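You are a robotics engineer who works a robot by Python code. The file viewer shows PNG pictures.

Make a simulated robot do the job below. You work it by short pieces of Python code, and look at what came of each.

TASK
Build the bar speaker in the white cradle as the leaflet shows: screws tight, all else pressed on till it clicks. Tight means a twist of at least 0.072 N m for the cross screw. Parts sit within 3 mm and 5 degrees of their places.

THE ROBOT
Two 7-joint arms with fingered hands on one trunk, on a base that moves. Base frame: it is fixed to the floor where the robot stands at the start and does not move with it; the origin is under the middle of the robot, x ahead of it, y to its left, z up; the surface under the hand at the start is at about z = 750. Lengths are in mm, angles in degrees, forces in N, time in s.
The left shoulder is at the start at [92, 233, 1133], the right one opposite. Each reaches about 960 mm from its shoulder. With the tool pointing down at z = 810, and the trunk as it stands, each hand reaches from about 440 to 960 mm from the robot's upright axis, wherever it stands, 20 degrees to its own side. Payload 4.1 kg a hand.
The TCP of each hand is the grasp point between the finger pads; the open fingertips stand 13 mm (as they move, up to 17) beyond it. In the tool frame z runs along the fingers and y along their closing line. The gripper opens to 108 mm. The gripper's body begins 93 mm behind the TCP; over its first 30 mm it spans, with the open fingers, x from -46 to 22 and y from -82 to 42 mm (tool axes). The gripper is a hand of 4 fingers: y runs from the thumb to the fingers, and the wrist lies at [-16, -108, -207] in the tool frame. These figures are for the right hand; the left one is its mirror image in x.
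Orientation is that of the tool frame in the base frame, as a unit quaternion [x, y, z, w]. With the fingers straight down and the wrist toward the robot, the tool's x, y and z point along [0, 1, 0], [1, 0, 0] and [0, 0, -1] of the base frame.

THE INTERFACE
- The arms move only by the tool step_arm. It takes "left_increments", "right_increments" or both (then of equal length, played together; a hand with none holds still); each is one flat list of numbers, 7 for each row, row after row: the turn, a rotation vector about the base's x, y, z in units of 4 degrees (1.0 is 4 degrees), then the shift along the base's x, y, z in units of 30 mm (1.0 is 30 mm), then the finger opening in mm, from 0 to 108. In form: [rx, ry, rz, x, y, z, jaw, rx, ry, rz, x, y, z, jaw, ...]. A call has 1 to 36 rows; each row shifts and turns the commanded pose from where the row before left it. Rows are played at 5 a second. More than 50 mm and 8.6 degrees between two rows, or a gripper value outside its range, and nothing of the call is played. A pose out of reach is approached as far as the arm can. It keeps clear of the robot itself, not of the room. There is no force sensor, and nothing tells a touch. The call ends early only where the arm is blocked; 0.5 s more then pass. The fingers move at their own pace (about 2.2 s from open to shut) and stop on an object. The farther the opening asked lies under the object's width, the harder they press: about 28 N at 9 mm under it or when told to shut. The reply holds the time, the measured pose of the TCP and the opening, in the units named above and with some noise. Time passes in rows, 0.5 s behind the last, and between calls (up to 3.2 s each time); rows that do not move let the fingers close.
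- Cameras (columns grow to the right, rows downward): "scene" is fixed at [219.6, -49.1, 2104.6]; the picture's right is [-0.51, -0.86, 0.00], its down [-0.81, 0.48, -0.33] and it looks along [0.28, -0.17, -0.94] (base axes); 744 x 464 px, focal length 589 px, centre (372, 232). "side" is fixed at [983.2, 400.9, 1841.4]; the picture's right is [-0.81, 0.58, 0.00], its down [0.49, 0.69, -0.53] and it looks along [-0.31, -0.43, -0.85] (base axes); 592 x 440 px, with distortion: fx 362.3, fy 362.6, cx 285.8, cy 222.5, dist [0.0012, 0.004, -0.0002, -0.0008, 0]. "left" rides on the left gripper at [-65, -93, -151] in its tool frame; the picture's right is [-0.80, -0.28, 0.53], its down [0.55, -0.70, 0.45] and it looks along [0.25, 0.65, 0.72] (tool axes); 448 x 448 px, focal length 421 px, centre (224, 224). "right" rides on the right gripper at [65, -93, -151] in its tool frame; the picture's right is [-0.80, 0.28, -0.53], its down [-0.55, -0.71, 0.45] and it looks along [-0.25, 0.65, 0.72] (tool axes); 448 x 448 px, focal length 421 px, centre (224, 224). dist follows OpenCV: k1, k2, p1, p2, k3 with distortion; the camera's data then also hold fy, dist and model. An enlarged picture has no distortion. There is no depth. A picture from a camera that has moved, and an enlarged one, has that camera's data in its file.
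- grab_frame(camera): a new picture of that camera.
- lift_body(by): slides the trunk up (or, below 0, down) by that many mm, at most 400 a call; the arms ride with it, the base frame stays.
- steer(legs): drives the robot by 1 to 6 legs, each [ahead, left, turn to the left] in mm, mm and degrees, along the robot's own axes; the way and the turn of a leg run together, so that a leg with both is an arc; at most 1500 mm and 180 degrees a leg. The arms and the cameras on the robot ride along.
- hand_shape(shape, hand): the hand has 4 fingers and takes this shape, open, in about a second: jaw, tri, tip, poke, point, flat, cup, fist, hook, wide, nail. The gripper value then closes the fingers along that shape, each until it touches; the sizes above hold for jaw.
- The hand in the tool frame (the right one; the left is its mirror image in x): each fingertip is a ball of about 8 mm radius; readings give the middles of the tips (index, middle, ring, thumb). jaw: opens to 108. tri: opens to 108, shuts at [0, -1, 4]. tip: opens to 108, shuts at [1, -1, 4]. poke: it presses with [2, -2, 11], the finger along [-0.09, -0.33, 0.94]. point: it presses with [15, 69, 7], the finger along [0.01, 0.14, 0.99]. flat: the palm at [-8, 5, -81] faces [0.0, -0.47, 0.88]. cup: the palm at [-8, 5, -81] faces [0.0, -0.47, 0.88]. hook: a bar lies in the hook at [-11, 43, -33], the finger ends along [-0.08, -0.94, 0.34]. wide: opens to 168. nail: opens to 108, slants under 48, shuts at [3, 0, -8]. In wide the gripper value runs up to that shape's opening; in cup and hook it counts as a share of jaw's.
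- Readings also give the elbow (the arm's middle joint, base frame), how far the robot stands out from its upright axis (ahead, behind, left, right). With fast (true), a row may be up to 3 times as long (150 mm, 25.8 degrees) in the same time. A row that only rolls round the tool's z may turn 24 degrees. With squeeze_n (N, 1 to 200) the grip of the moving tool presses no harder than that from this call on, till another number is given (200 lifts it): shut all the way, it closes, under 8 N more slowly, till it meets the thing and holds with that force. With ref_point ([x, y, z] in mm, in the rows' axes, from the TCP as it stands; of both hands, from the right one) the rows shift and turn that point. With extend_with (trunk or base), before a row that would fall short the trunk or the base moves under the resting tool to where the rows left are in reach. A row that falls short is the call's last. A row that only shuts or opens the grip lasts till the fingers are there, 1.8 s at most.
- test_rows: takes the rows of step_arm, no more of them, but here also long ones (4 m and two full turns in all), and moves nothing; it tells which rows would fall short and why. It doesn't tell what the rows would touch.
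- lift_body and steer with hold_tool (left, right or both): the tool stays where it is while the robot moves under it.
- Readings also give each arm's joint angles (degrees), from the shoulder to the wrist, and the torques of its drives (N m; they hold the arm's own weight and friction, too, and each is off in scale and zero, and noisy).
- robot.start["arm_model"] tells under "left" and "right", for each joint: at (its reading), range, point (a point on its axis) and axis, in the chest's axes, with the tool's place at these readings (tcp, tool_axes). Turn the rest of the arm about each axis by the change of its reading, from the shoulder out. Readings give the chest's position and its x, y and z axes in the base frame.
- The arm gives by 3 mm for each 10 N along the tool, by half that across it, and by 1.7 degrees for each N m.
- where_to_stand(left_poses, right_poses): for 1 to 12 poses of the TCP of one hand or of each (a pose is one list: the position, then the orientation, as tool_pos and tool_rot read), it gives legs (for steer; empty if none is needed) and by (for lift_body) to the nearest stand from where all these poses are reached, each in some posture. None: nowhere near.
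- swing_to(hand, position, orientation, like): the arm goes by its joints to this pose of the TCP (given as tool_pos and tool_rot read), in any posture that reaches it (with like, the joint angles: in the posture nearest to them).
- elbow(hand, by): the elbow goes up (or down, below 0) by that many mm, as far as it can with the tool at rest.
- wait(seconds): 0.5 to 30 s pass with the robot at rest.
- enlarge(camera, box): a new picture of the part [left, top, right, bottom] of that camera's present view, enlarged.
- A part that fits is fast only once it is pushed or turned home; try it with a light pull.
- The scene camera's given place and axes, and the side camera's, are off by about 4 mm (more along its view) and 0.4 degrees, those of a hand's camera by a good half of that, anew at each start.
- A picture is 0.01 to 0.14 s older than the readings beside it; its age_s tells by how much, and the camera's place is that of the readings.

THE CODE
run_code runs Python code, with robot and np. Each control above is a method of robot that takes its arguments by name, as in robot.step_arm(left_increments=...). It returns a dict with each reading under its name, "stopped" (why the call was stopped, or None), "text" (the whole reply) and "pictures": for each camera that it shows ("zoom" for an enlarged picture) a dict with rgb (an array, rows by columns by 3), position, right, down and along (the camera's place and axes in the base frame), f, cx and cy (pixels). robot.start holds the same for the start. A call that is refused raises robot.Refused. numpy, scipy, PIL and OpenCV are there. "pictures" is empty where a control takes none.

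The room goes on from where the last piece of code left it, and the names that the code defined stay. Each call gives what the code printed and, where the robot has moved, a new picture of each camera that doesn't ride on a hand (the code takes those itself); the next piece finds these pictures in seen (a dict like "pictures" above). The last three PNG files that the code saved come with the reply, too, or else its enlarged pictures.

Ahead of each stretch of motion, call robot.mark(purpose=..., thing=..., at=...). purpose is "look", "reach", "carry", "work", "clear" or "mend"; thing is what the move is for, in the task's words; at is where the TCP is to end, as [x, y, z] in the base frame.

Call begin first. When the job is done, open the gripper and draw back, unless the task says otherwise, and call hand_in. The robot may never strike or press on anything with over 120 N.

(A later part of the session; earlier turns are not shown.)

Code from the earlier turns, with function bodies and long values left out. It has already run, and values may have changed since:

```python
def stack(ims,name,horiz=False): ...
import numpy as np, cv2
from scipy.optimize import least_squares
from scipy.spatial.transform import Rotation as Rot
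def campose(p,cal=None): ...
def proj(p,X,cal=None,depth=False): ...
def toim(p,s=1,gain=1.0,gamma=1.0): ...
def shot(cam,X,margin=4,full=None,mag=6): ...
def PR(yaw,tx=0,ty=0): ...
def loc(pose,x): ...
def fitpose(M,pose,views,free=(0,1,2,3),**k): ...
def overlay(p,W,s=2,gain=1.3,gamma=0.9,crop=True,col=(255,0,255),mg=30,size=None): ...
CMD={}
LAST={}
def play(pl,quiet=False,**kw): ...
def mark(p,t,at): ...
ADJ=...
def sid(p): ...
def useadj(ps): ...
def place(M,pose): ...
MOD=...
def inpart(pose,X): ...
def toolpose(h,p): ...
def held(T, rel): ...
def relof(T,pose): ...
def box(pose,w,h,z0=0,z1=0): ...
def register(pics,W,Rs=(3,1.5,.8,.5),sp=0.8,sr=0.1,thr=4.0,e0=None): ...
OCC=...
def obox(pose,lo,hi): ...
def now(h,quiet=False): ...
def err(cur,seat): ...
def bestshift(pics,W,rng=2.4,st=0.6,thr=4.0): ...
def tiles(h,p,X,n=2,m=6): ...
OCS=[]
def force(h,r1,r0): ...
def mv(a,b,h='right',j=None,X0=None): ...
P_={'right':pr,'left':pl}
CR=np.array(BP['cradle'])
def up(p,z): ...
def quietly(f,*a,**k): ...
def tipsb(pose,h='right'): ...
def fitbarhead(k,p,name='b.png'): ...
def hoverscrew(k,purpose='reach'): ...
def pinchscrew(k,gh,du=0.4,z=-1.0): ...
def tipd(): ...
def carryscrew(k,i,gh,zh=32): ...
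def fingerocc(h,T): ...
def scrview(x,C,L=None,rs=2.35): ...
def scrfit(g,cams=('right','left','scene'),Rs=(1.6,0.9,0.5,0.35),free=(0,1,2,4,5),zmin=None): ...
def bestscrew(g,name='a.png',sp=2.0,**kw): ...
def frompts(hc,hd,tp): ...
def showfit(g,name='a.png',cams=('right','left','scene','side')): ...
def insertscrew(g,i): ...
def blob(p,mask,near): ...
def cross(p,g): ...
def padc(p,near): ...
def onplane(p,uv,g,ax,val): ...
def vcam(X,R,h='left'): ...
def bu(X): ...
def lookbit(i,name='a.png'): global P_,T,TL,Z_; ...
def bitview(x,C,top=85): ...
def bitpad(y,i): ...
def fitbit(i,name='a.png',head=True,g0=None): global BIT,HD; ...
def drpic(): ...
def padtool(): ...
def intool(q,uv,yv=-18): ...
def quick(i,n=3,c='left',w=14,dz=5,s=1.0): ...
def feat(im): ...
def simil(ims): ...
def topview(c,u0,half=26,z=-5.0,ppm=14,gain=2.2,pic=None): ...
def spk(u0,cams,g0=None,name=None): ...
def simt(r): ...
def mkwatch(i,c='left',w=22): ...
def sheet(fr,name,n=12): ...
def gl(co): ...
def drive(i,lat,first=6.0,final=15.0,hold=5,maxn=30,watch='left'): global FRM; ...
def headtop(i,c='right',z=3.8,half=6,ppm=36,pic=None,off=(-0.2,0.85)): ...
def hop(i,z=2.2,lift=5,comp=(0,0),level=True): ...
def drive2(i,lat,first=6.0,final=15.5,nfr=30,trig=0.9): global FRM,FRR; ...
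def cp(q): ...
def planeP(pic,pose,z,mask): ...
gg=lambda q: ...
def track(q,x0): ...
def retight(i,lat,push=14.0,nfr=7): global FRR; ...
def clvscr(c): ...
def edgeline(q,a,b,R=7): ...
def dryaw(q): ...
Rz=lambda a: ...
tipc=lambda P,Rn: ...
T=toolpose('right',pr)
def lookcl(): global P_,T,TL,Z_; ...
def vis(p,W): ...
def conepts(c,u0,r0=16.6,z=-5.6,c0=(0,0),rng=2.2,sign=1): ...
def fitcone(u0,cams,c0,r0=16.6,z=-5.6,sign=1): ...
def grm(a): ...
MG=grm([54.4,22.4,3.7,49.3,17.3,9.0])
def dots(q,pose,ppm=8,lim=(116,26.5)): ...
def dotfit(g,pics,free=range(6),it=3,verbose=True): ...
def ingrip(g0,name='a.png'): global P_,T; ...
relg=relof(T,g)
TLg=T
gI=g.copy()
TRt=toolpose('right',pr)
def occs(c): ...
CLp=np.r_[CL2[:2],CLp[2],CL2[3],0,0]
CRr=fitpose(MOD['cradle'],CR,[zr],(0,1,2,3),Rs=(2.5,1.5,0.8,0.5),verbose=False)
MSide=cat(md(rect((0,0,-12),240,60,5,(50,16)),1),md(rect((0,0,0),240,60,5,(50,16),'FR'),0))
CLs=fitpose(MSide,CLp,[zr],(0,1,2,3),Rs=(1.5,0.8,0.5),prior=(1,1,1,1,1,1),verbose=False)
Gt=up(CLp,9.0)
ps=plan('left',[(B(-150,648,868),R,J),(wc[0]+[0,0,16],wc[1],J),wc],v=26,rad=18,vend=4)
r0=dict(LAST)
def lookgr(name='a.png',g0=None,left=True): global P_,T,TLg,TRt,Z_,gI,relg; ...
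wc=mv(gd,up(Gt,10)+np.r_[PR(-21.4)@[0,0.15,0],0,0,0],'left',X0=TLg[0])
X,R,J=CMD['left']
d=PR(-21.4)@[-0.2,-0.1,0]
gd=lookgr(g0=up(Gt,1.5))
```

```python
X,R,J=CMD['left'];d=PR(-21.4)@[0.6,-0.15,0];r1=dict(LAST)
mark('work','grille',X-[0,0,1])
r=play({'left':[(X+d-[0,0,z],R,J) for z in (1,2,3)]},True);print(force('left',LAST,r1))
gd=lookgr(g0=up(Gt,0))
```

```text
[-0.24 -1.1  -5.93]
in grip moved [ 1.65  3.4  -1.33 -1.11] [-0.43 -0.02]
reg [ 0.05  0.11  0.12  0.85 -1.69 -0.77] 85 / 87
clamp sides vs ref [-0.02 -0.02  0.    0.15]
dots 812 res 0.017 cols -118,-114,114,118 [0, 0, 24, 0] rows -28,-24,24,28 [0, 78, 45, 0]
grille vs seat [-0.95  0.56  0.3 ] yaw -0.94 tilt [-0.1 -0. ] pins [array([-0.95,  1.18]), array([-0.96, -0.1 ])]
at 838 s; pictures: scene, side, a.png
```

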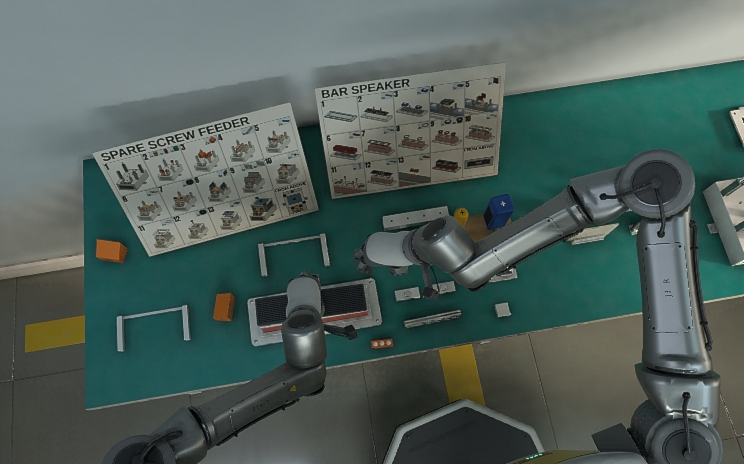

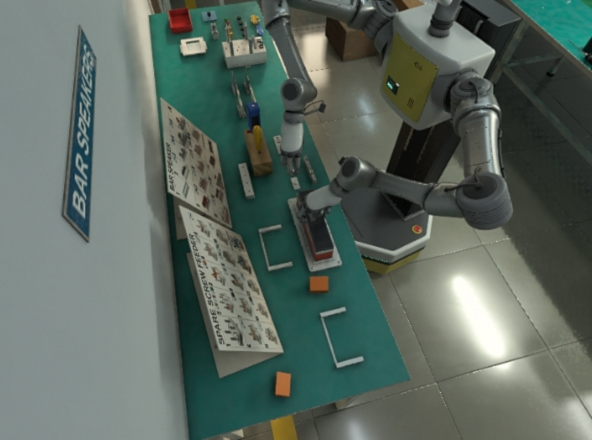

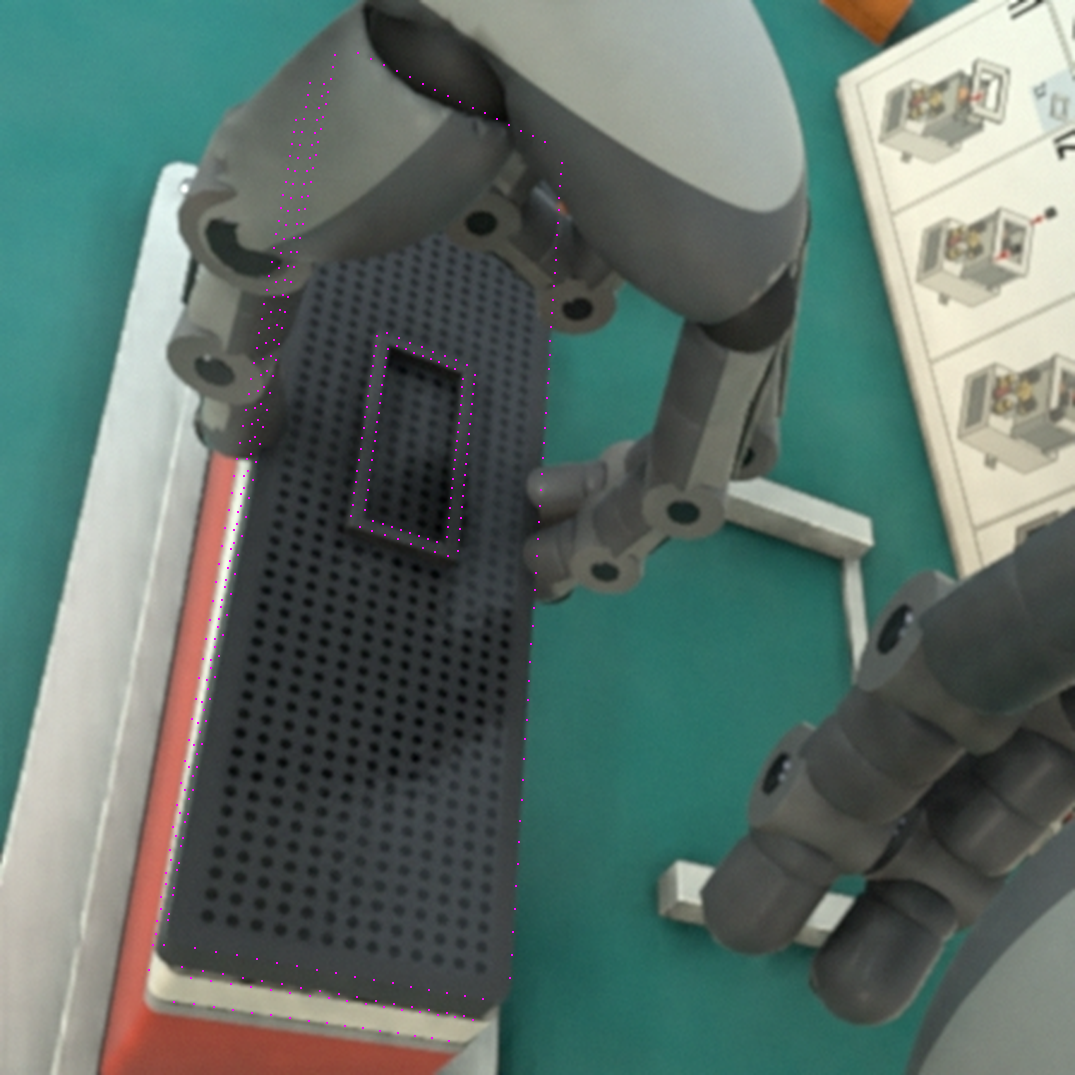

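```python
print(LAST['left_fingertips'],r1['left_fingertips'],[ (k,LAST[k]) for k in LAST if 'left' in k and ('open' in k or 'width' in k or 'jaw' in k or 'grip' in k)])
pl=now('left');T=toolpose('left',pl)
print('tips in grille (right-cam pose)',tipsb(gd,'left').round(1).tolist())
pr=P_['right']
a=shot('right',box(gd,40,90,-14,10),full=pr);b=shot('right',box(np.r_[loc(gd,[112,0,0]),gd[3:]],20,66,-26,2),full=pr)
stack([toim(a,2,1.8,0.9),toim(b,2,1.5,0.9)],'a.png',True)
c_=shot('left',box(np.r_[loc(gd,[60,-30,0]),gd[3:]],100,10,-26,2),full=pl)
stack([toim(pl,2,1.6),toim(c_,2,1.6)],'b.png',True)
```

```text
[[-9.5, 31.6, 5.7], [8.9, 32.6, 4.6], [27.1, -4.6, -70.7], [2.7, -35.1, 2.9]] [[-9.0, 34.8, 3.7], [8.8, 34.3, 4.4], [27.1, -4.6, -70.7], [3.7, -36.2, 2.5]] [('left_gripper_width', 50.1)]
now left [524.86 -81.52 841.1 ] [-21.38  -0.28   0.85] cam-read [-0.48 -0.65 -1.21] now-cmd [ 0.72 -2.24  4.67]
tips in grille (right-cam pose) [[16.1, 32.2, -4.6], [-2.3, 32.7, -3.2], [-18.4, -5.4, 72.1], [5.6, -34.8, -2.0]]
at 838 s; pictures: a.png, b.png
```

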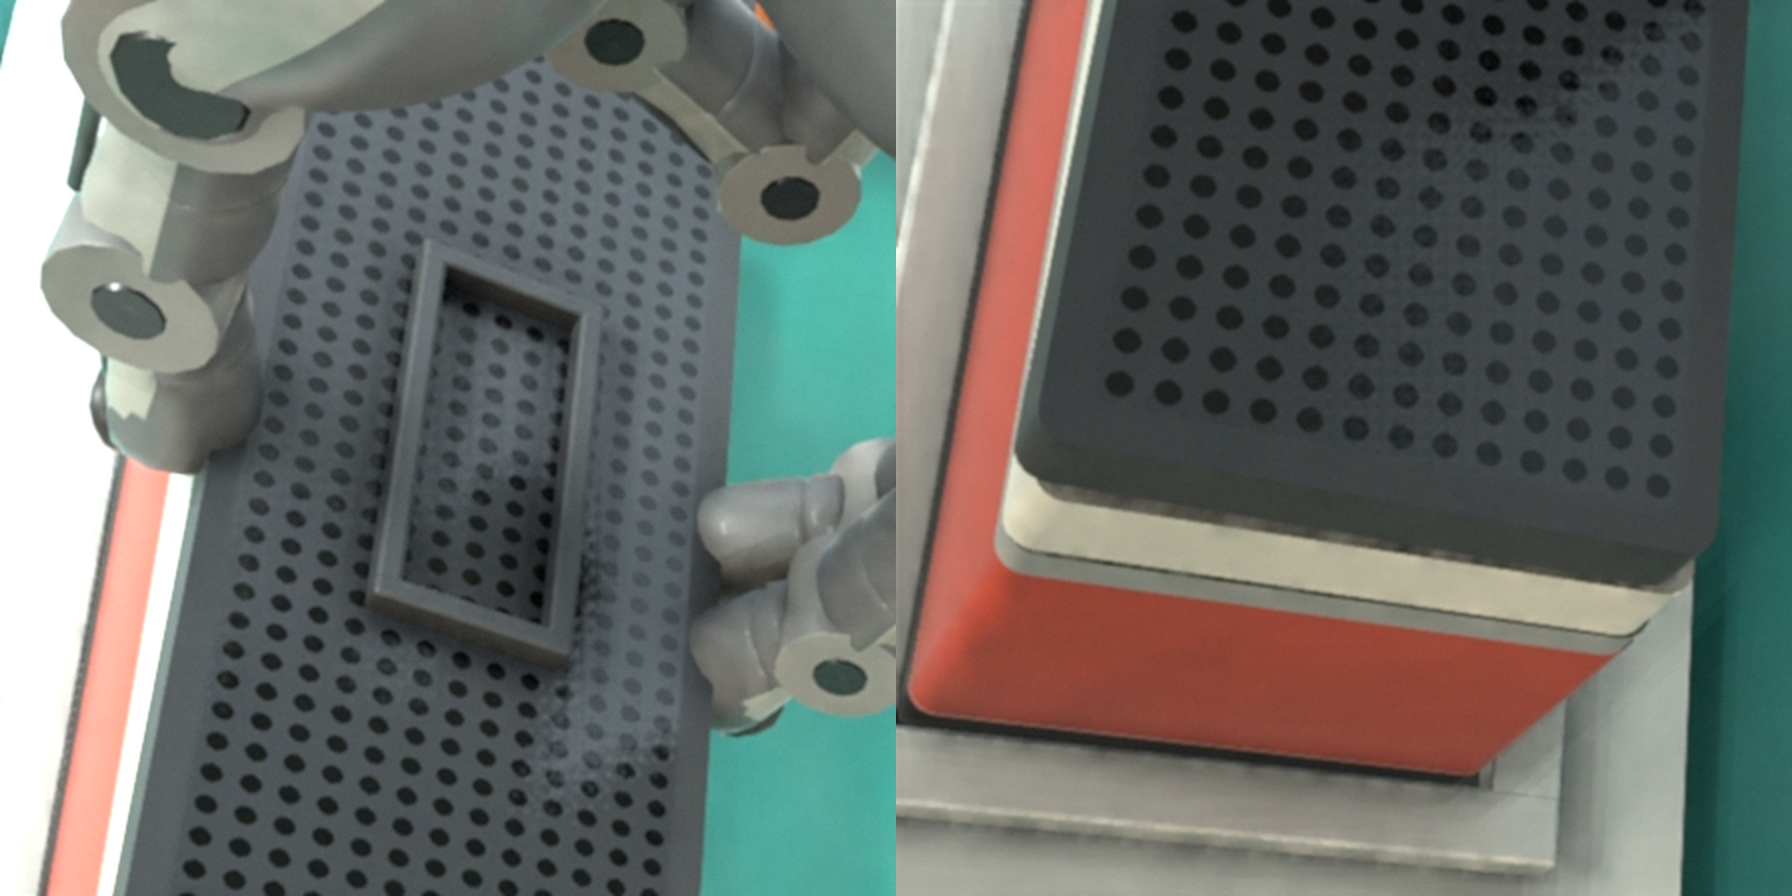

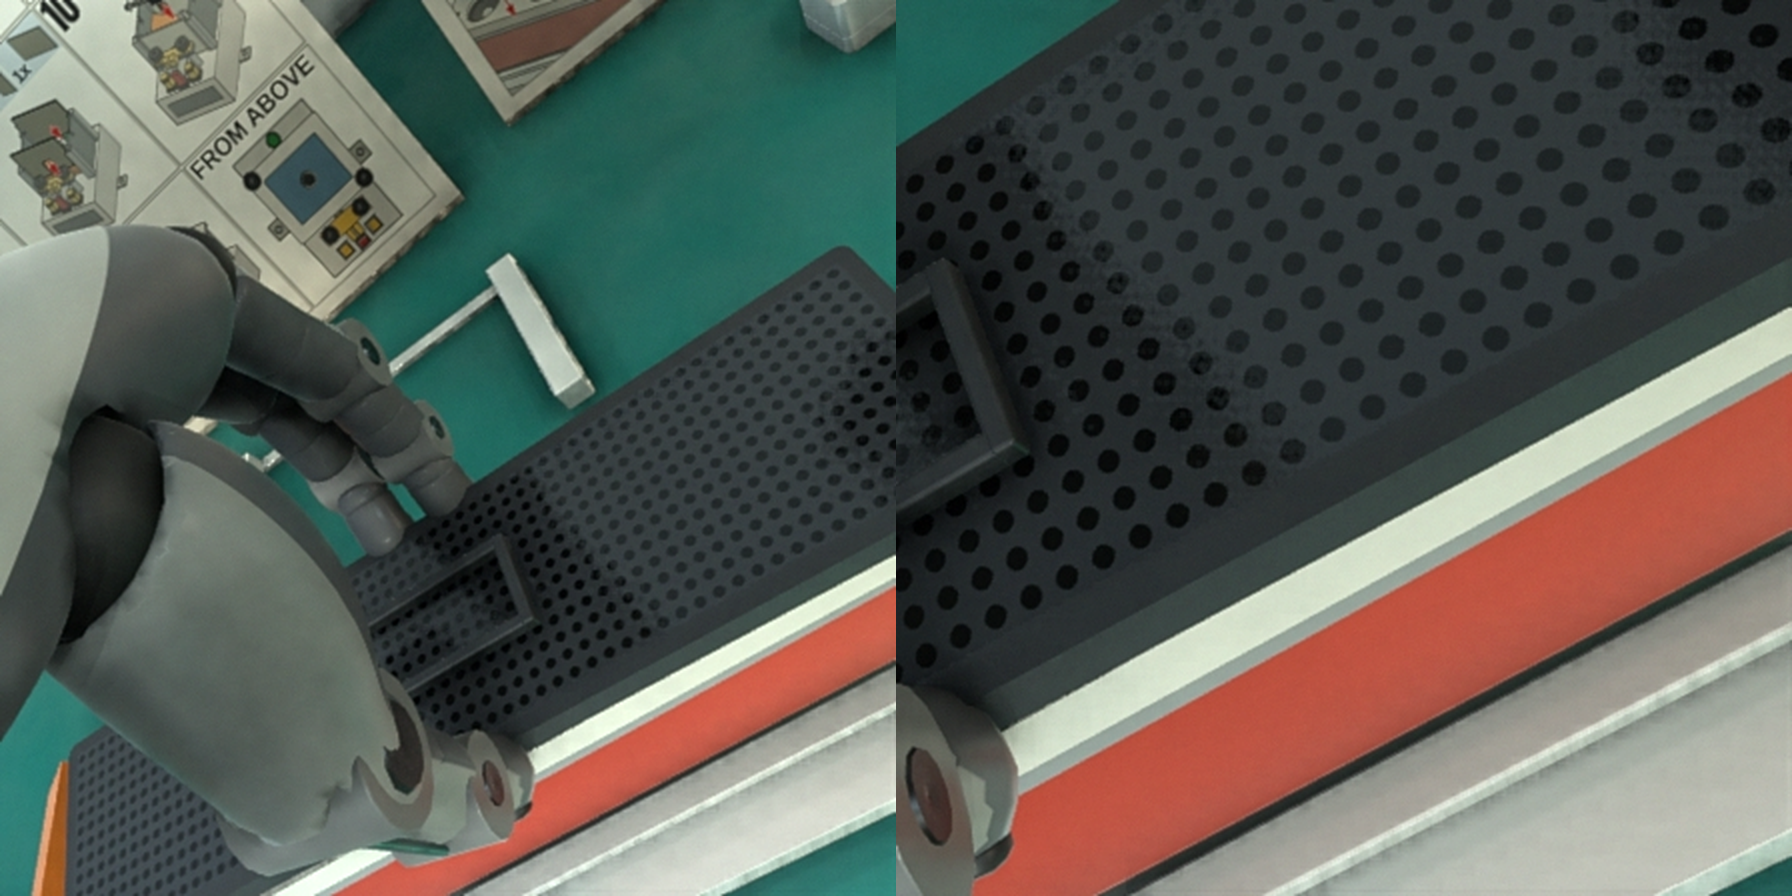

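```python
gq=ingrip(gd,'a.png');print(gq-gd)
gq2=ingrip(held(T,relg),None)
print(inpart(gq,T[0]),inpart(gq2,T[0]))
```

```text
dots 443 res 0.011 cols -118,-114,114,118 [0, 5, 5, 1] rows -28,-24,24,28 [0, 36, 34, 1]
moved [ 0.55 -0.4   0.57 -0.09  0.09 -0.  ] tips [[15.5, 32.6, -5.3], [-2.9, 33.1, -3.9], [-19.0, -4.8, 71.6], [5.1, -34.4, -2.5]]
[-0.58 -0.35  0.57 -0.09  0.18  0.  ]
dots 425 res 0.011 cols -118,-114,114,118 [5, 4, 1, 0] rows -28,-24,24,28 [38, 38, 1, 0]
moved [-0.   -0.    0.01 -0.    0.09  0.  ] tips [[11.5, 28.6, -5.3], [-6.9, 29.1, -3.9], [-23.0, -8.8, 71.6], [1.1, -38.4, -2.5]]
[6.94 0.73 0.5 ] [ 2.94 -3.28  0.49]
at 838 s; pictures: a.png
```

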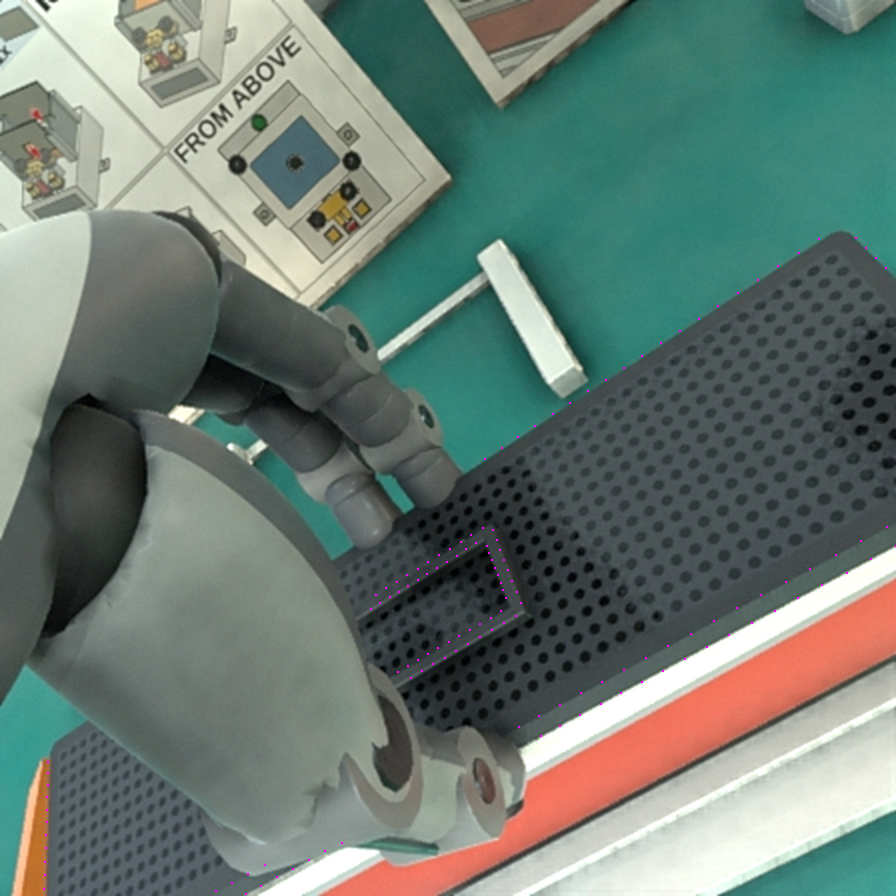

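```python
relg=relof(T,gq)
X,R,J=CMD['left'];d=PR(-21.4)@[0.6,-0.3,0]
Rn=Rot.from_euler('z',0.7,degrees=True).as_matrix()@R
r=play({'left':[(X+d-[0,0,z],Rn,J) for z in (1.5,3,4.5,5.5)]},True);print(force('left',LAST,r1),LAST['left_fingertips'],LAST['left_gripper_width'])
gd=lookgr(g0=gd)
```

```text
[ -1.65  -0.65 -16.13] [[-8.9, 28.0, 3.0], [9.3, 30.5, 4.8], [27.1, -4.6, -70.7], [1.8, -27.9, 1.4]] 45.5
in grip moved [-0.48 -3.82  4.1  -1.66] [-0.65 -1.42]
reg [ 0.07  0.1   0.13  1.14 -0.75  0.28] 82 / 88
clamp sides vs ref [-0.38 -0.39  0.    0.11]
dots 16 res 0.064 cols -118,-114,114,118 [0, 0, 0, 0] rows -28,-24,24,28 [0, 0, 0, 0]
grille vs seat [-2.36  3.27 -2.2 ] yaw -3.04 tilt [-0.86  0.6 ] pins [array([-2.47,  5.12]), array([-2.59,  0.98])]
at 840 s; pictures: scene, side, a.png
```

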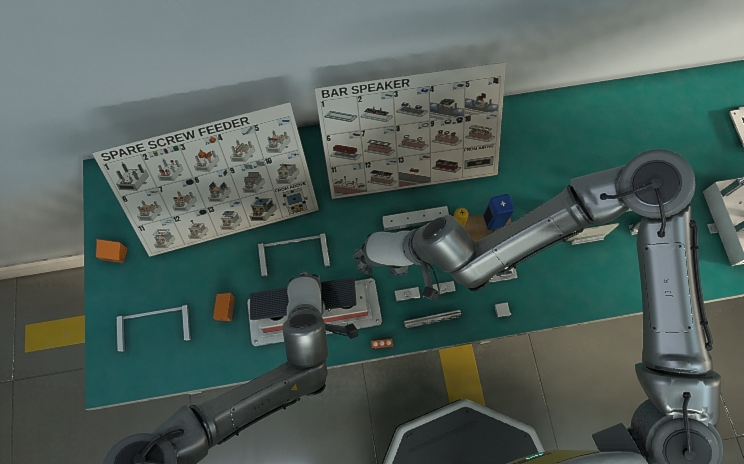

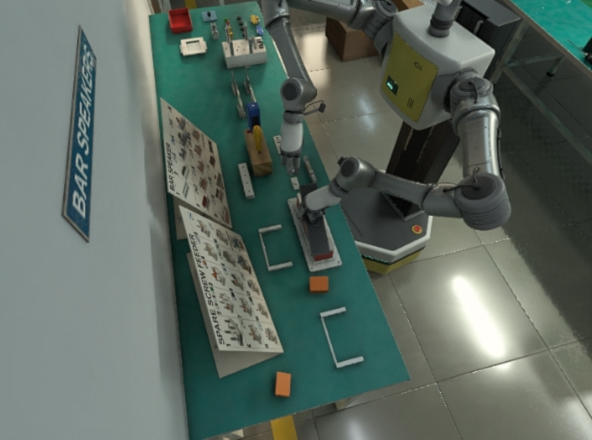

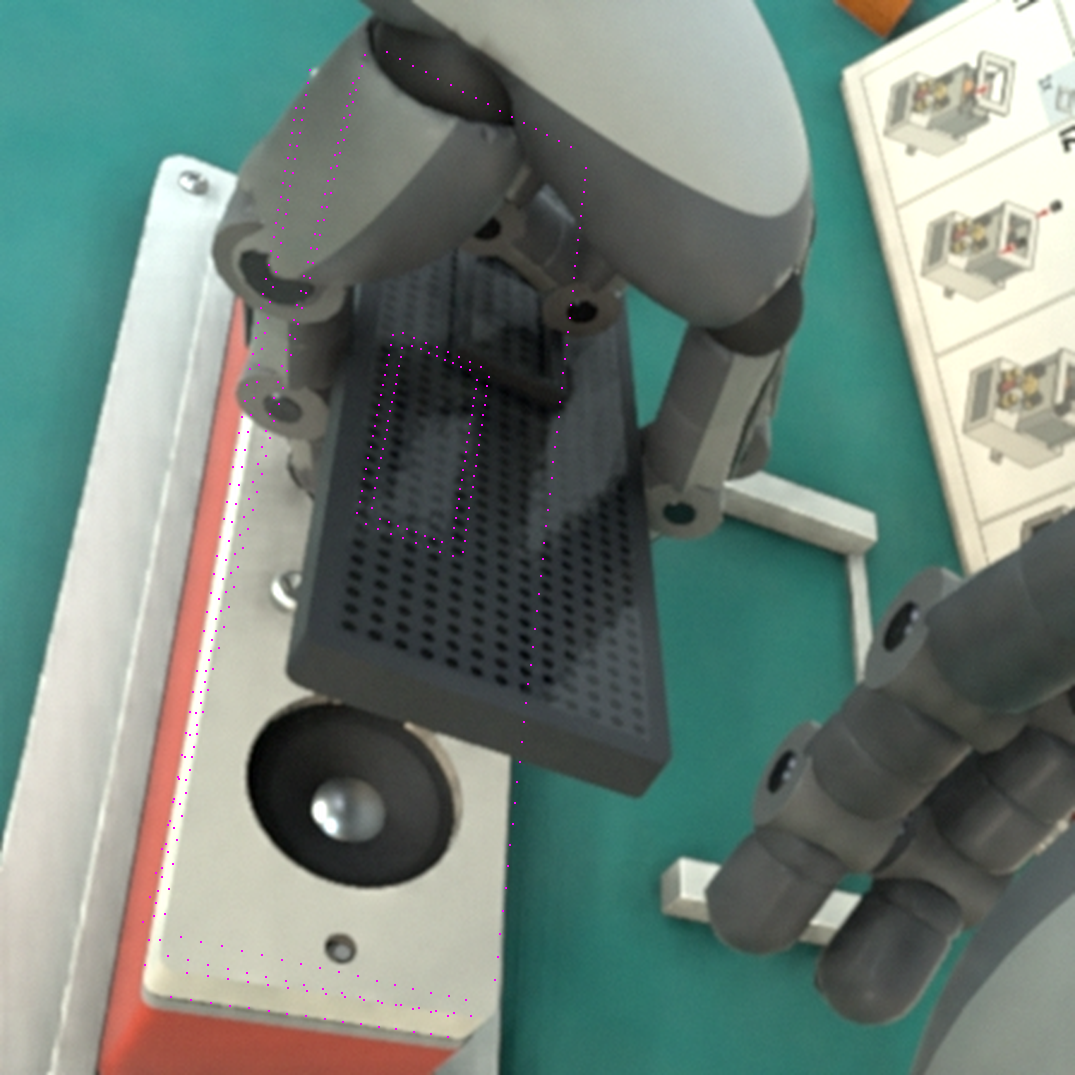

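```python
pl=now('left');pr=now('right');T=toolpose('left',pl)
stack([toim(pl,2,1.5),toim(pr,2,1.4)],'a.png',True)
stack([toim(shot(c,box(Gt,260,90,-30,70)),s_,1.6,0.9) for c,s_ in (('scene',1.3),('side',1.45))],'b.png',True)
q=shot('right',box(Gt,120,90,-14,50),full=pr);toim(q,2.4,1.8,0.9).save('c.png')
print(LAST['left_fingertips'],LAST['left_gripper_width'],inpart(Gt,np.array(LAST['left_fingertips'])@T[1].T+T[0]).round(1),LAST['t'])
```

```text
now left [525.47 -82.87 839.23] [-20.83  -0.62   0.73] cam-read [ 1.93 -0.75 -1.14] now-cmd [ 1.83 -3.14  8.3 ]
now right [ 493.18 -234.18  927.22] [45.13  0.18  0.05] cam-read [ 0.56 -1.16 -0.96] now-cmd [ 0.54 -0.51 -1.45]
[[-8.9, 28.0, 3.0], [9.3, 30.5, 4.8], [27.1, -4.6, -70.7], [1.8, -27.9, 1.4]] 45.5 [[ 15.5  31.2  -3.3]
 [ -2.8  33.3  -4.8]
 [-18.9  -2.8  70.5]
 [  5.9 -24.9  -2.1]] 839.1
at 840 s; pictures: a.png, b.png, c.png
```

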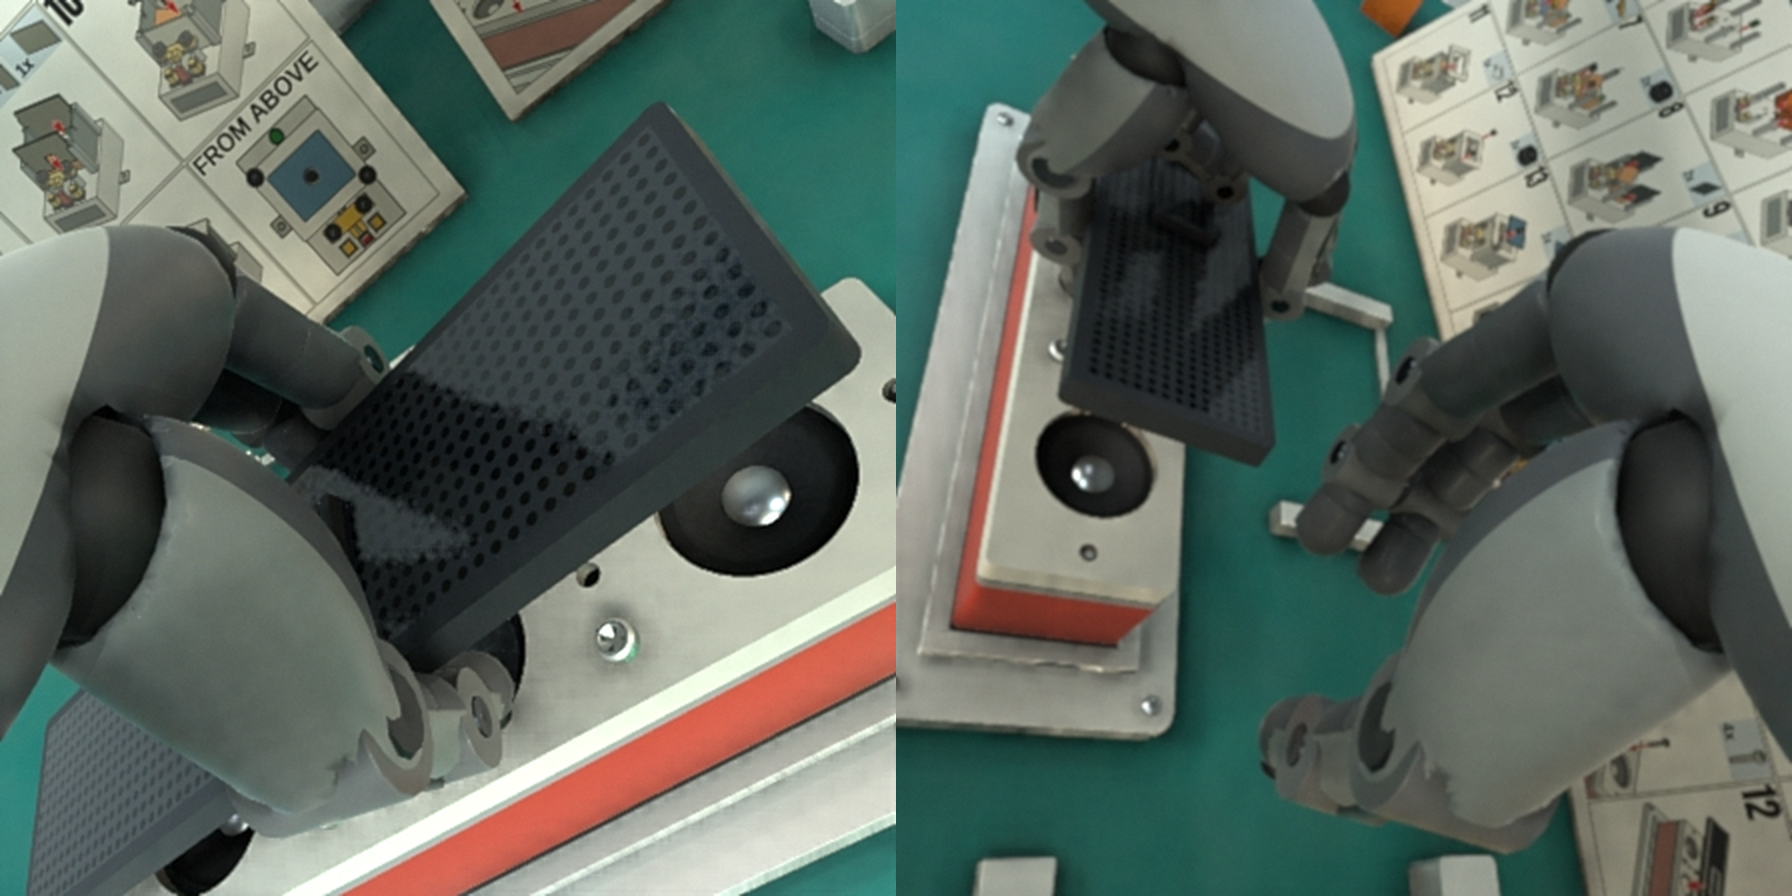

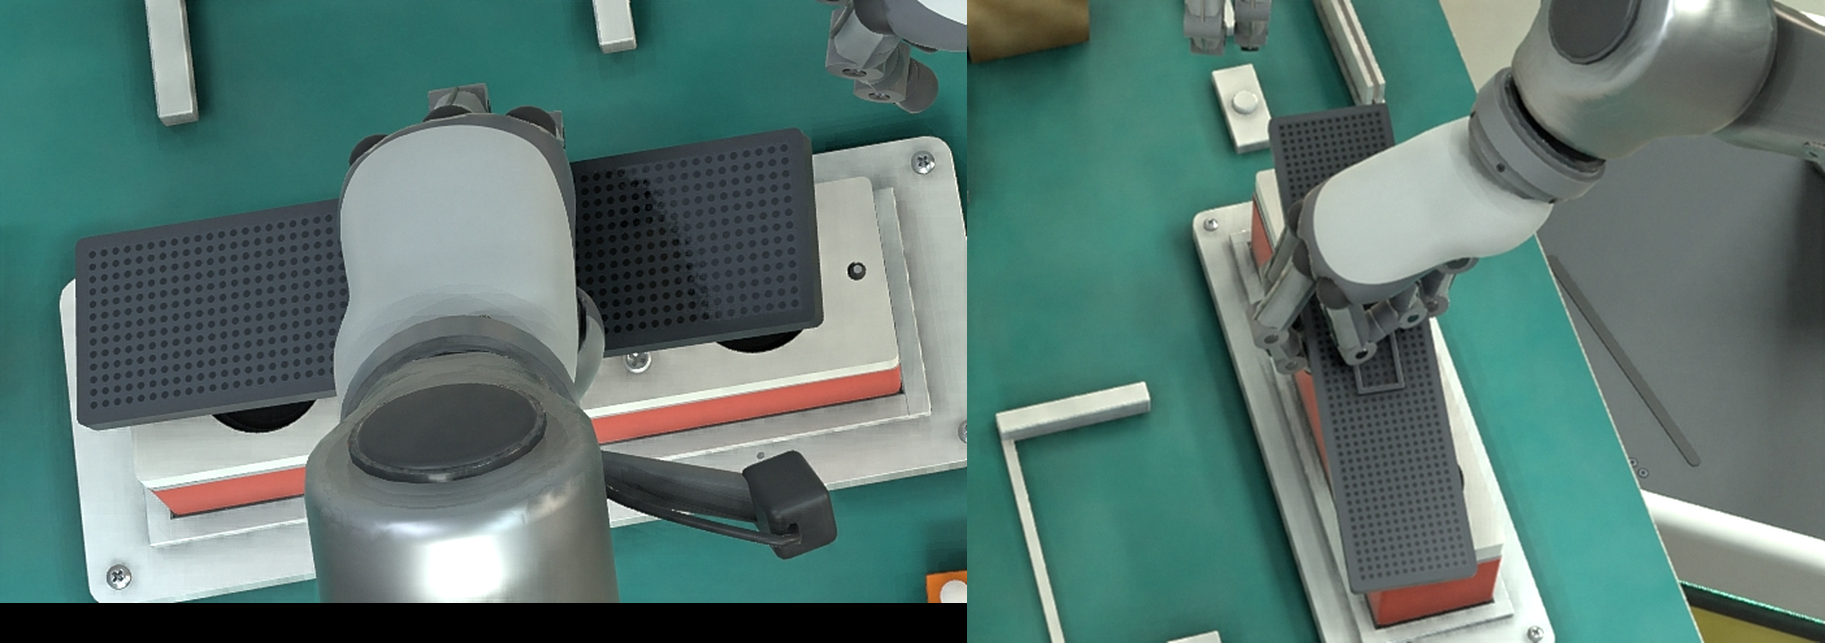

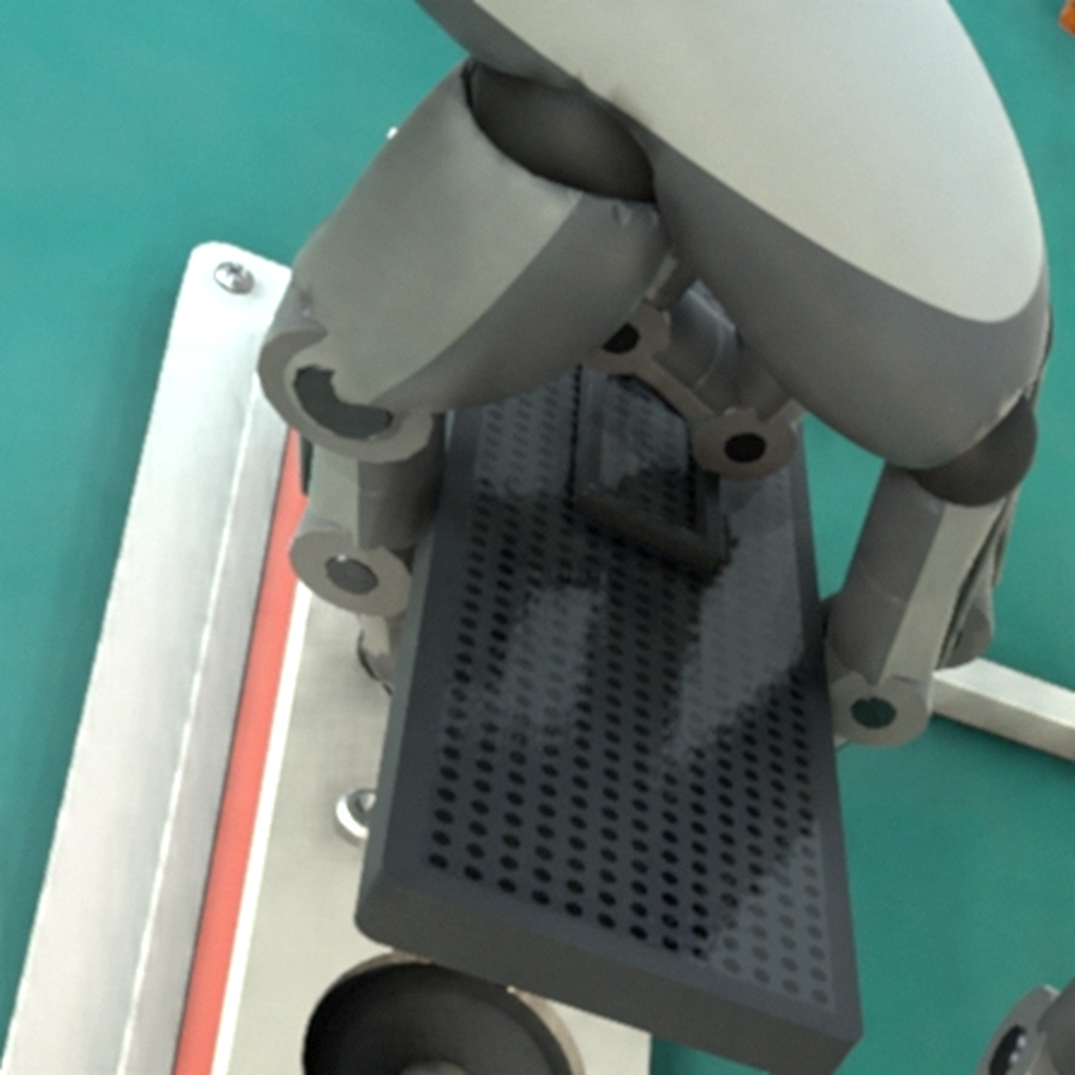

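```python
fs=[shot('scene',box(Gt,260,90,-30,70)),shot('side',box(Gt,260,90,-30,70))]
obs=[(pl,(655/2,101/2),(119,29,0)),(pl,(820/2,333/2),(119,-29,0)),(pr,((1273-896)/2,445/2),(119,29,0)),(pr,((1066-896)/2,380/2),(119,-29,0)),
 (fs[0],(77/1.3,240/1.3),(-119,29,0)),(fs[0],(79/1.3,416/1.3),(-119,-29,0)),(fs[0],(797/1.3,129/1.3),(119,29,0)),(fs[0],(815/1.3,316/1.3),(119,-29,0)),
 (fs[1],((1271-967)/1.45,120/1.45),(119,29,0)),(fs[1],((1386-967)/1.45,104/1.45),(119,-29,0)),(fs[1],((1352-967)/1.45,584/1.45),(-119,29,0)),(fs[1],((1475-967)/1.45,568/1.45),(-119,-29,0))]
def f_(x): return np.concatenate([(proj(q,loc(x,P))-np.array(uv))*np.linalg.norm(campose(q)[0]-x[:3])/q['f'] for q,uv,P in obs])
s_=least_squares(f_,np.r_[up(Gt,28)[:4],0,-12]);g=s_.x;print(inpart(Gt,g[:3]),g[3]-Gt[3],g[4:],np.abs(s_.fun).max())
TLg=T;TRt=toolpose('right',pr)
gq=ingrip(g,'a.png');print(inpart(Gt,gq[:3]),gq[3]-Gt[3],gq[4:])
gd=lookgr('b.png',g0=g,left=False)
for nm,P in dict(LF=(-120,-30,-9),LB=(-120,30,-9),RF=(120,-30,-9),RB=(120,30,-9),F0=(15,-30,-9),B0=(15,30,-9),pinL=(-39,0,-17),pinR=(39,0,-17)).items():print(nm,inpart(CLp,loc(gd,P)).round(1))
```

```text
[-17.5    9.53  29.27] -4.853960281796937 [ -0.11 -14.68] 1.7018952543626742
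dots 304 res 0.018 cols -118,-114,114,118 [0, 8, 13, 0] rows -28,-24,24,28 [0, 32, 16, 0]
moved [ -0.23  -0.22  -0.65   0.78  -1.23 -14.27] tips [[22.7, 24.9, -38.1], [4.5, 25.7, -35.1], [9.9, -13.1, 40.5], [17.4, -31.8, -36.8]]
[-17.58   9.31  28.59] -4.078756955462648 [ -1.23 -14.27]
reg [ 0.07  0.1   0.13  1.17 -0.76  0.22] 83 / 94
clamp sides vs ref [-0.38 -0.37  0.    0.15]
dots 418 res 0.035 cols -118,-114,114,118 [0, 0, 19, 0] rows -28,-24,24,28 [0, 60, 18, 0]
grille vs seat [-18.27   9.65  27.77] yaw -4.2 tilt [ -1.35 -15.02] pins [array([-13.  ,  11.66]), array([-15.85,   6.37])]
LF [-133.9  -12.5   -2.3]
LB [-129.3   47.3   -3.7]
RF [ 97.4 -28.8  59.9]
RB [101.9  31.   58.5]
F0 [ -3.8 -21.7  32.7]
B0 [ 0.8 38.2 31.3]
pinL [-51.5  11.6  10.2]
pinR [23.7  6.3 30.5]
at 840 s; pictures: a.png, b.png
```

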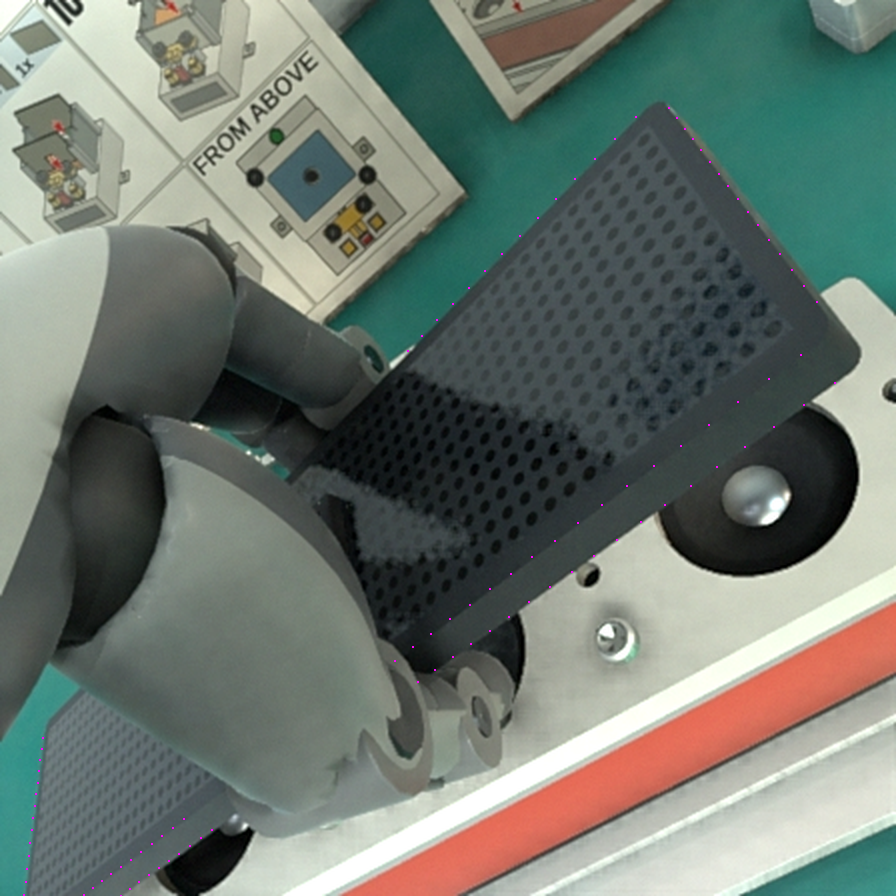

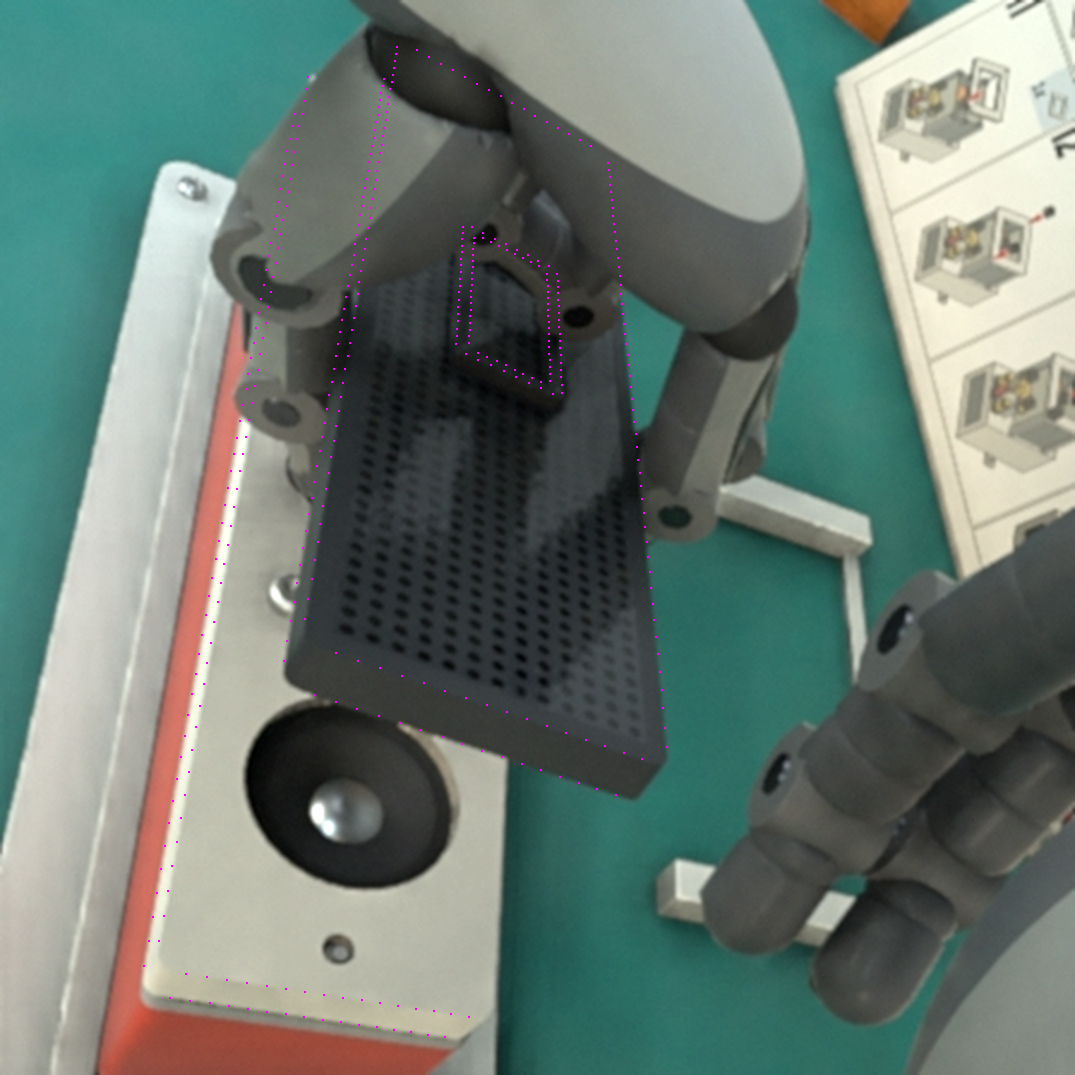

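```python
relg=relof(T,gq);X,R,J=CMD['left'];print(J)
mark('mend','grille',X+[0,0,14])
r=play({'left':[(X+[0,0,z],R,J) for z in (3,6,9,11.5,14)]},True);print(force('left',LAST,r1),LAST['left_fingertips'],LAST['left_gripper_width'])
gd=lookgr()
toim(now('left',True),2,1.5).save('b.png')
def corners(gd):
    print({nm:inpart(CLp,loc(gd,P)).round(1).tolist() for nm,P in dict(LF=(-120,-30,-9),LB=(-120,30,-9),RF=(120,-30,-9),RB=(120,30,-9),pinL=(-39,0,-17),pinR=(39,0,-17)).items()})
    gl_=held(TLg,relg);tp=inpart(gl_,np.array(LAST['left_fingertips'])@TLg[1].T+TLg[0]);print('tips in grille',tp.round(1).tolist(),'\ntips over clamp',inpart(CLp,loc(gd,tp)).round(1).tolist())
corners(gd)
```

```text
35.0
[-0.32  0.67  0.78] [[-8.7, 23.5, 4.0], [8.1, 22.7, 2.6], [27.1, -6.3, -66.8], [0.5, -20.2, 2.3]] 31.4
in grip moved [ 2.36 -2.43  2.38 -1.12] [-1.72 -1.4 ]
reg [ 0.08  0.11  0.06  0.56 -2.19 -0.43] 94 / 96
clamp sides vs ref [-0.18  0.04  0.    0.15]
dots 51 res 0.137 cols -118,-114,114,118 [0, 0, 1, 0] rows -28,-24,24,28 [1, 0, 1, 0]
grille vs seat [-19.37   5.78  35.05] yaw -8.82 tilt [ -3.67 -14.75] pins [array([-14.06,   9.73]), array([-17.43,  -1.21])]
{'LF': [-136.9, -7.9, 6.7], 'LB': [-127.2, 51.2, 2.9], 'RF': [92.8, -41.5, 67.8], 'RB': [102.5, 17.6, 64.0], 'pinL': [-52.6, 9.5, 17.7], 'pinR': [22.1, -1.4, 37.6]}
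tips in grille [[18.9, 24.6, -41.3], [3.3, 21.8, -35.4], [7.7, -13.3, 33.6], [14.8, -19.9, -41.1]] 
tips over clamp [[12.6, 23.2, 7.4], [-4.1, 23.1, 9.3], [-22.3, -5.0, 79.3], [1.5, -20.1, 9.4]]
at 841 s; pictures: scene, side, a.png, b.png
```

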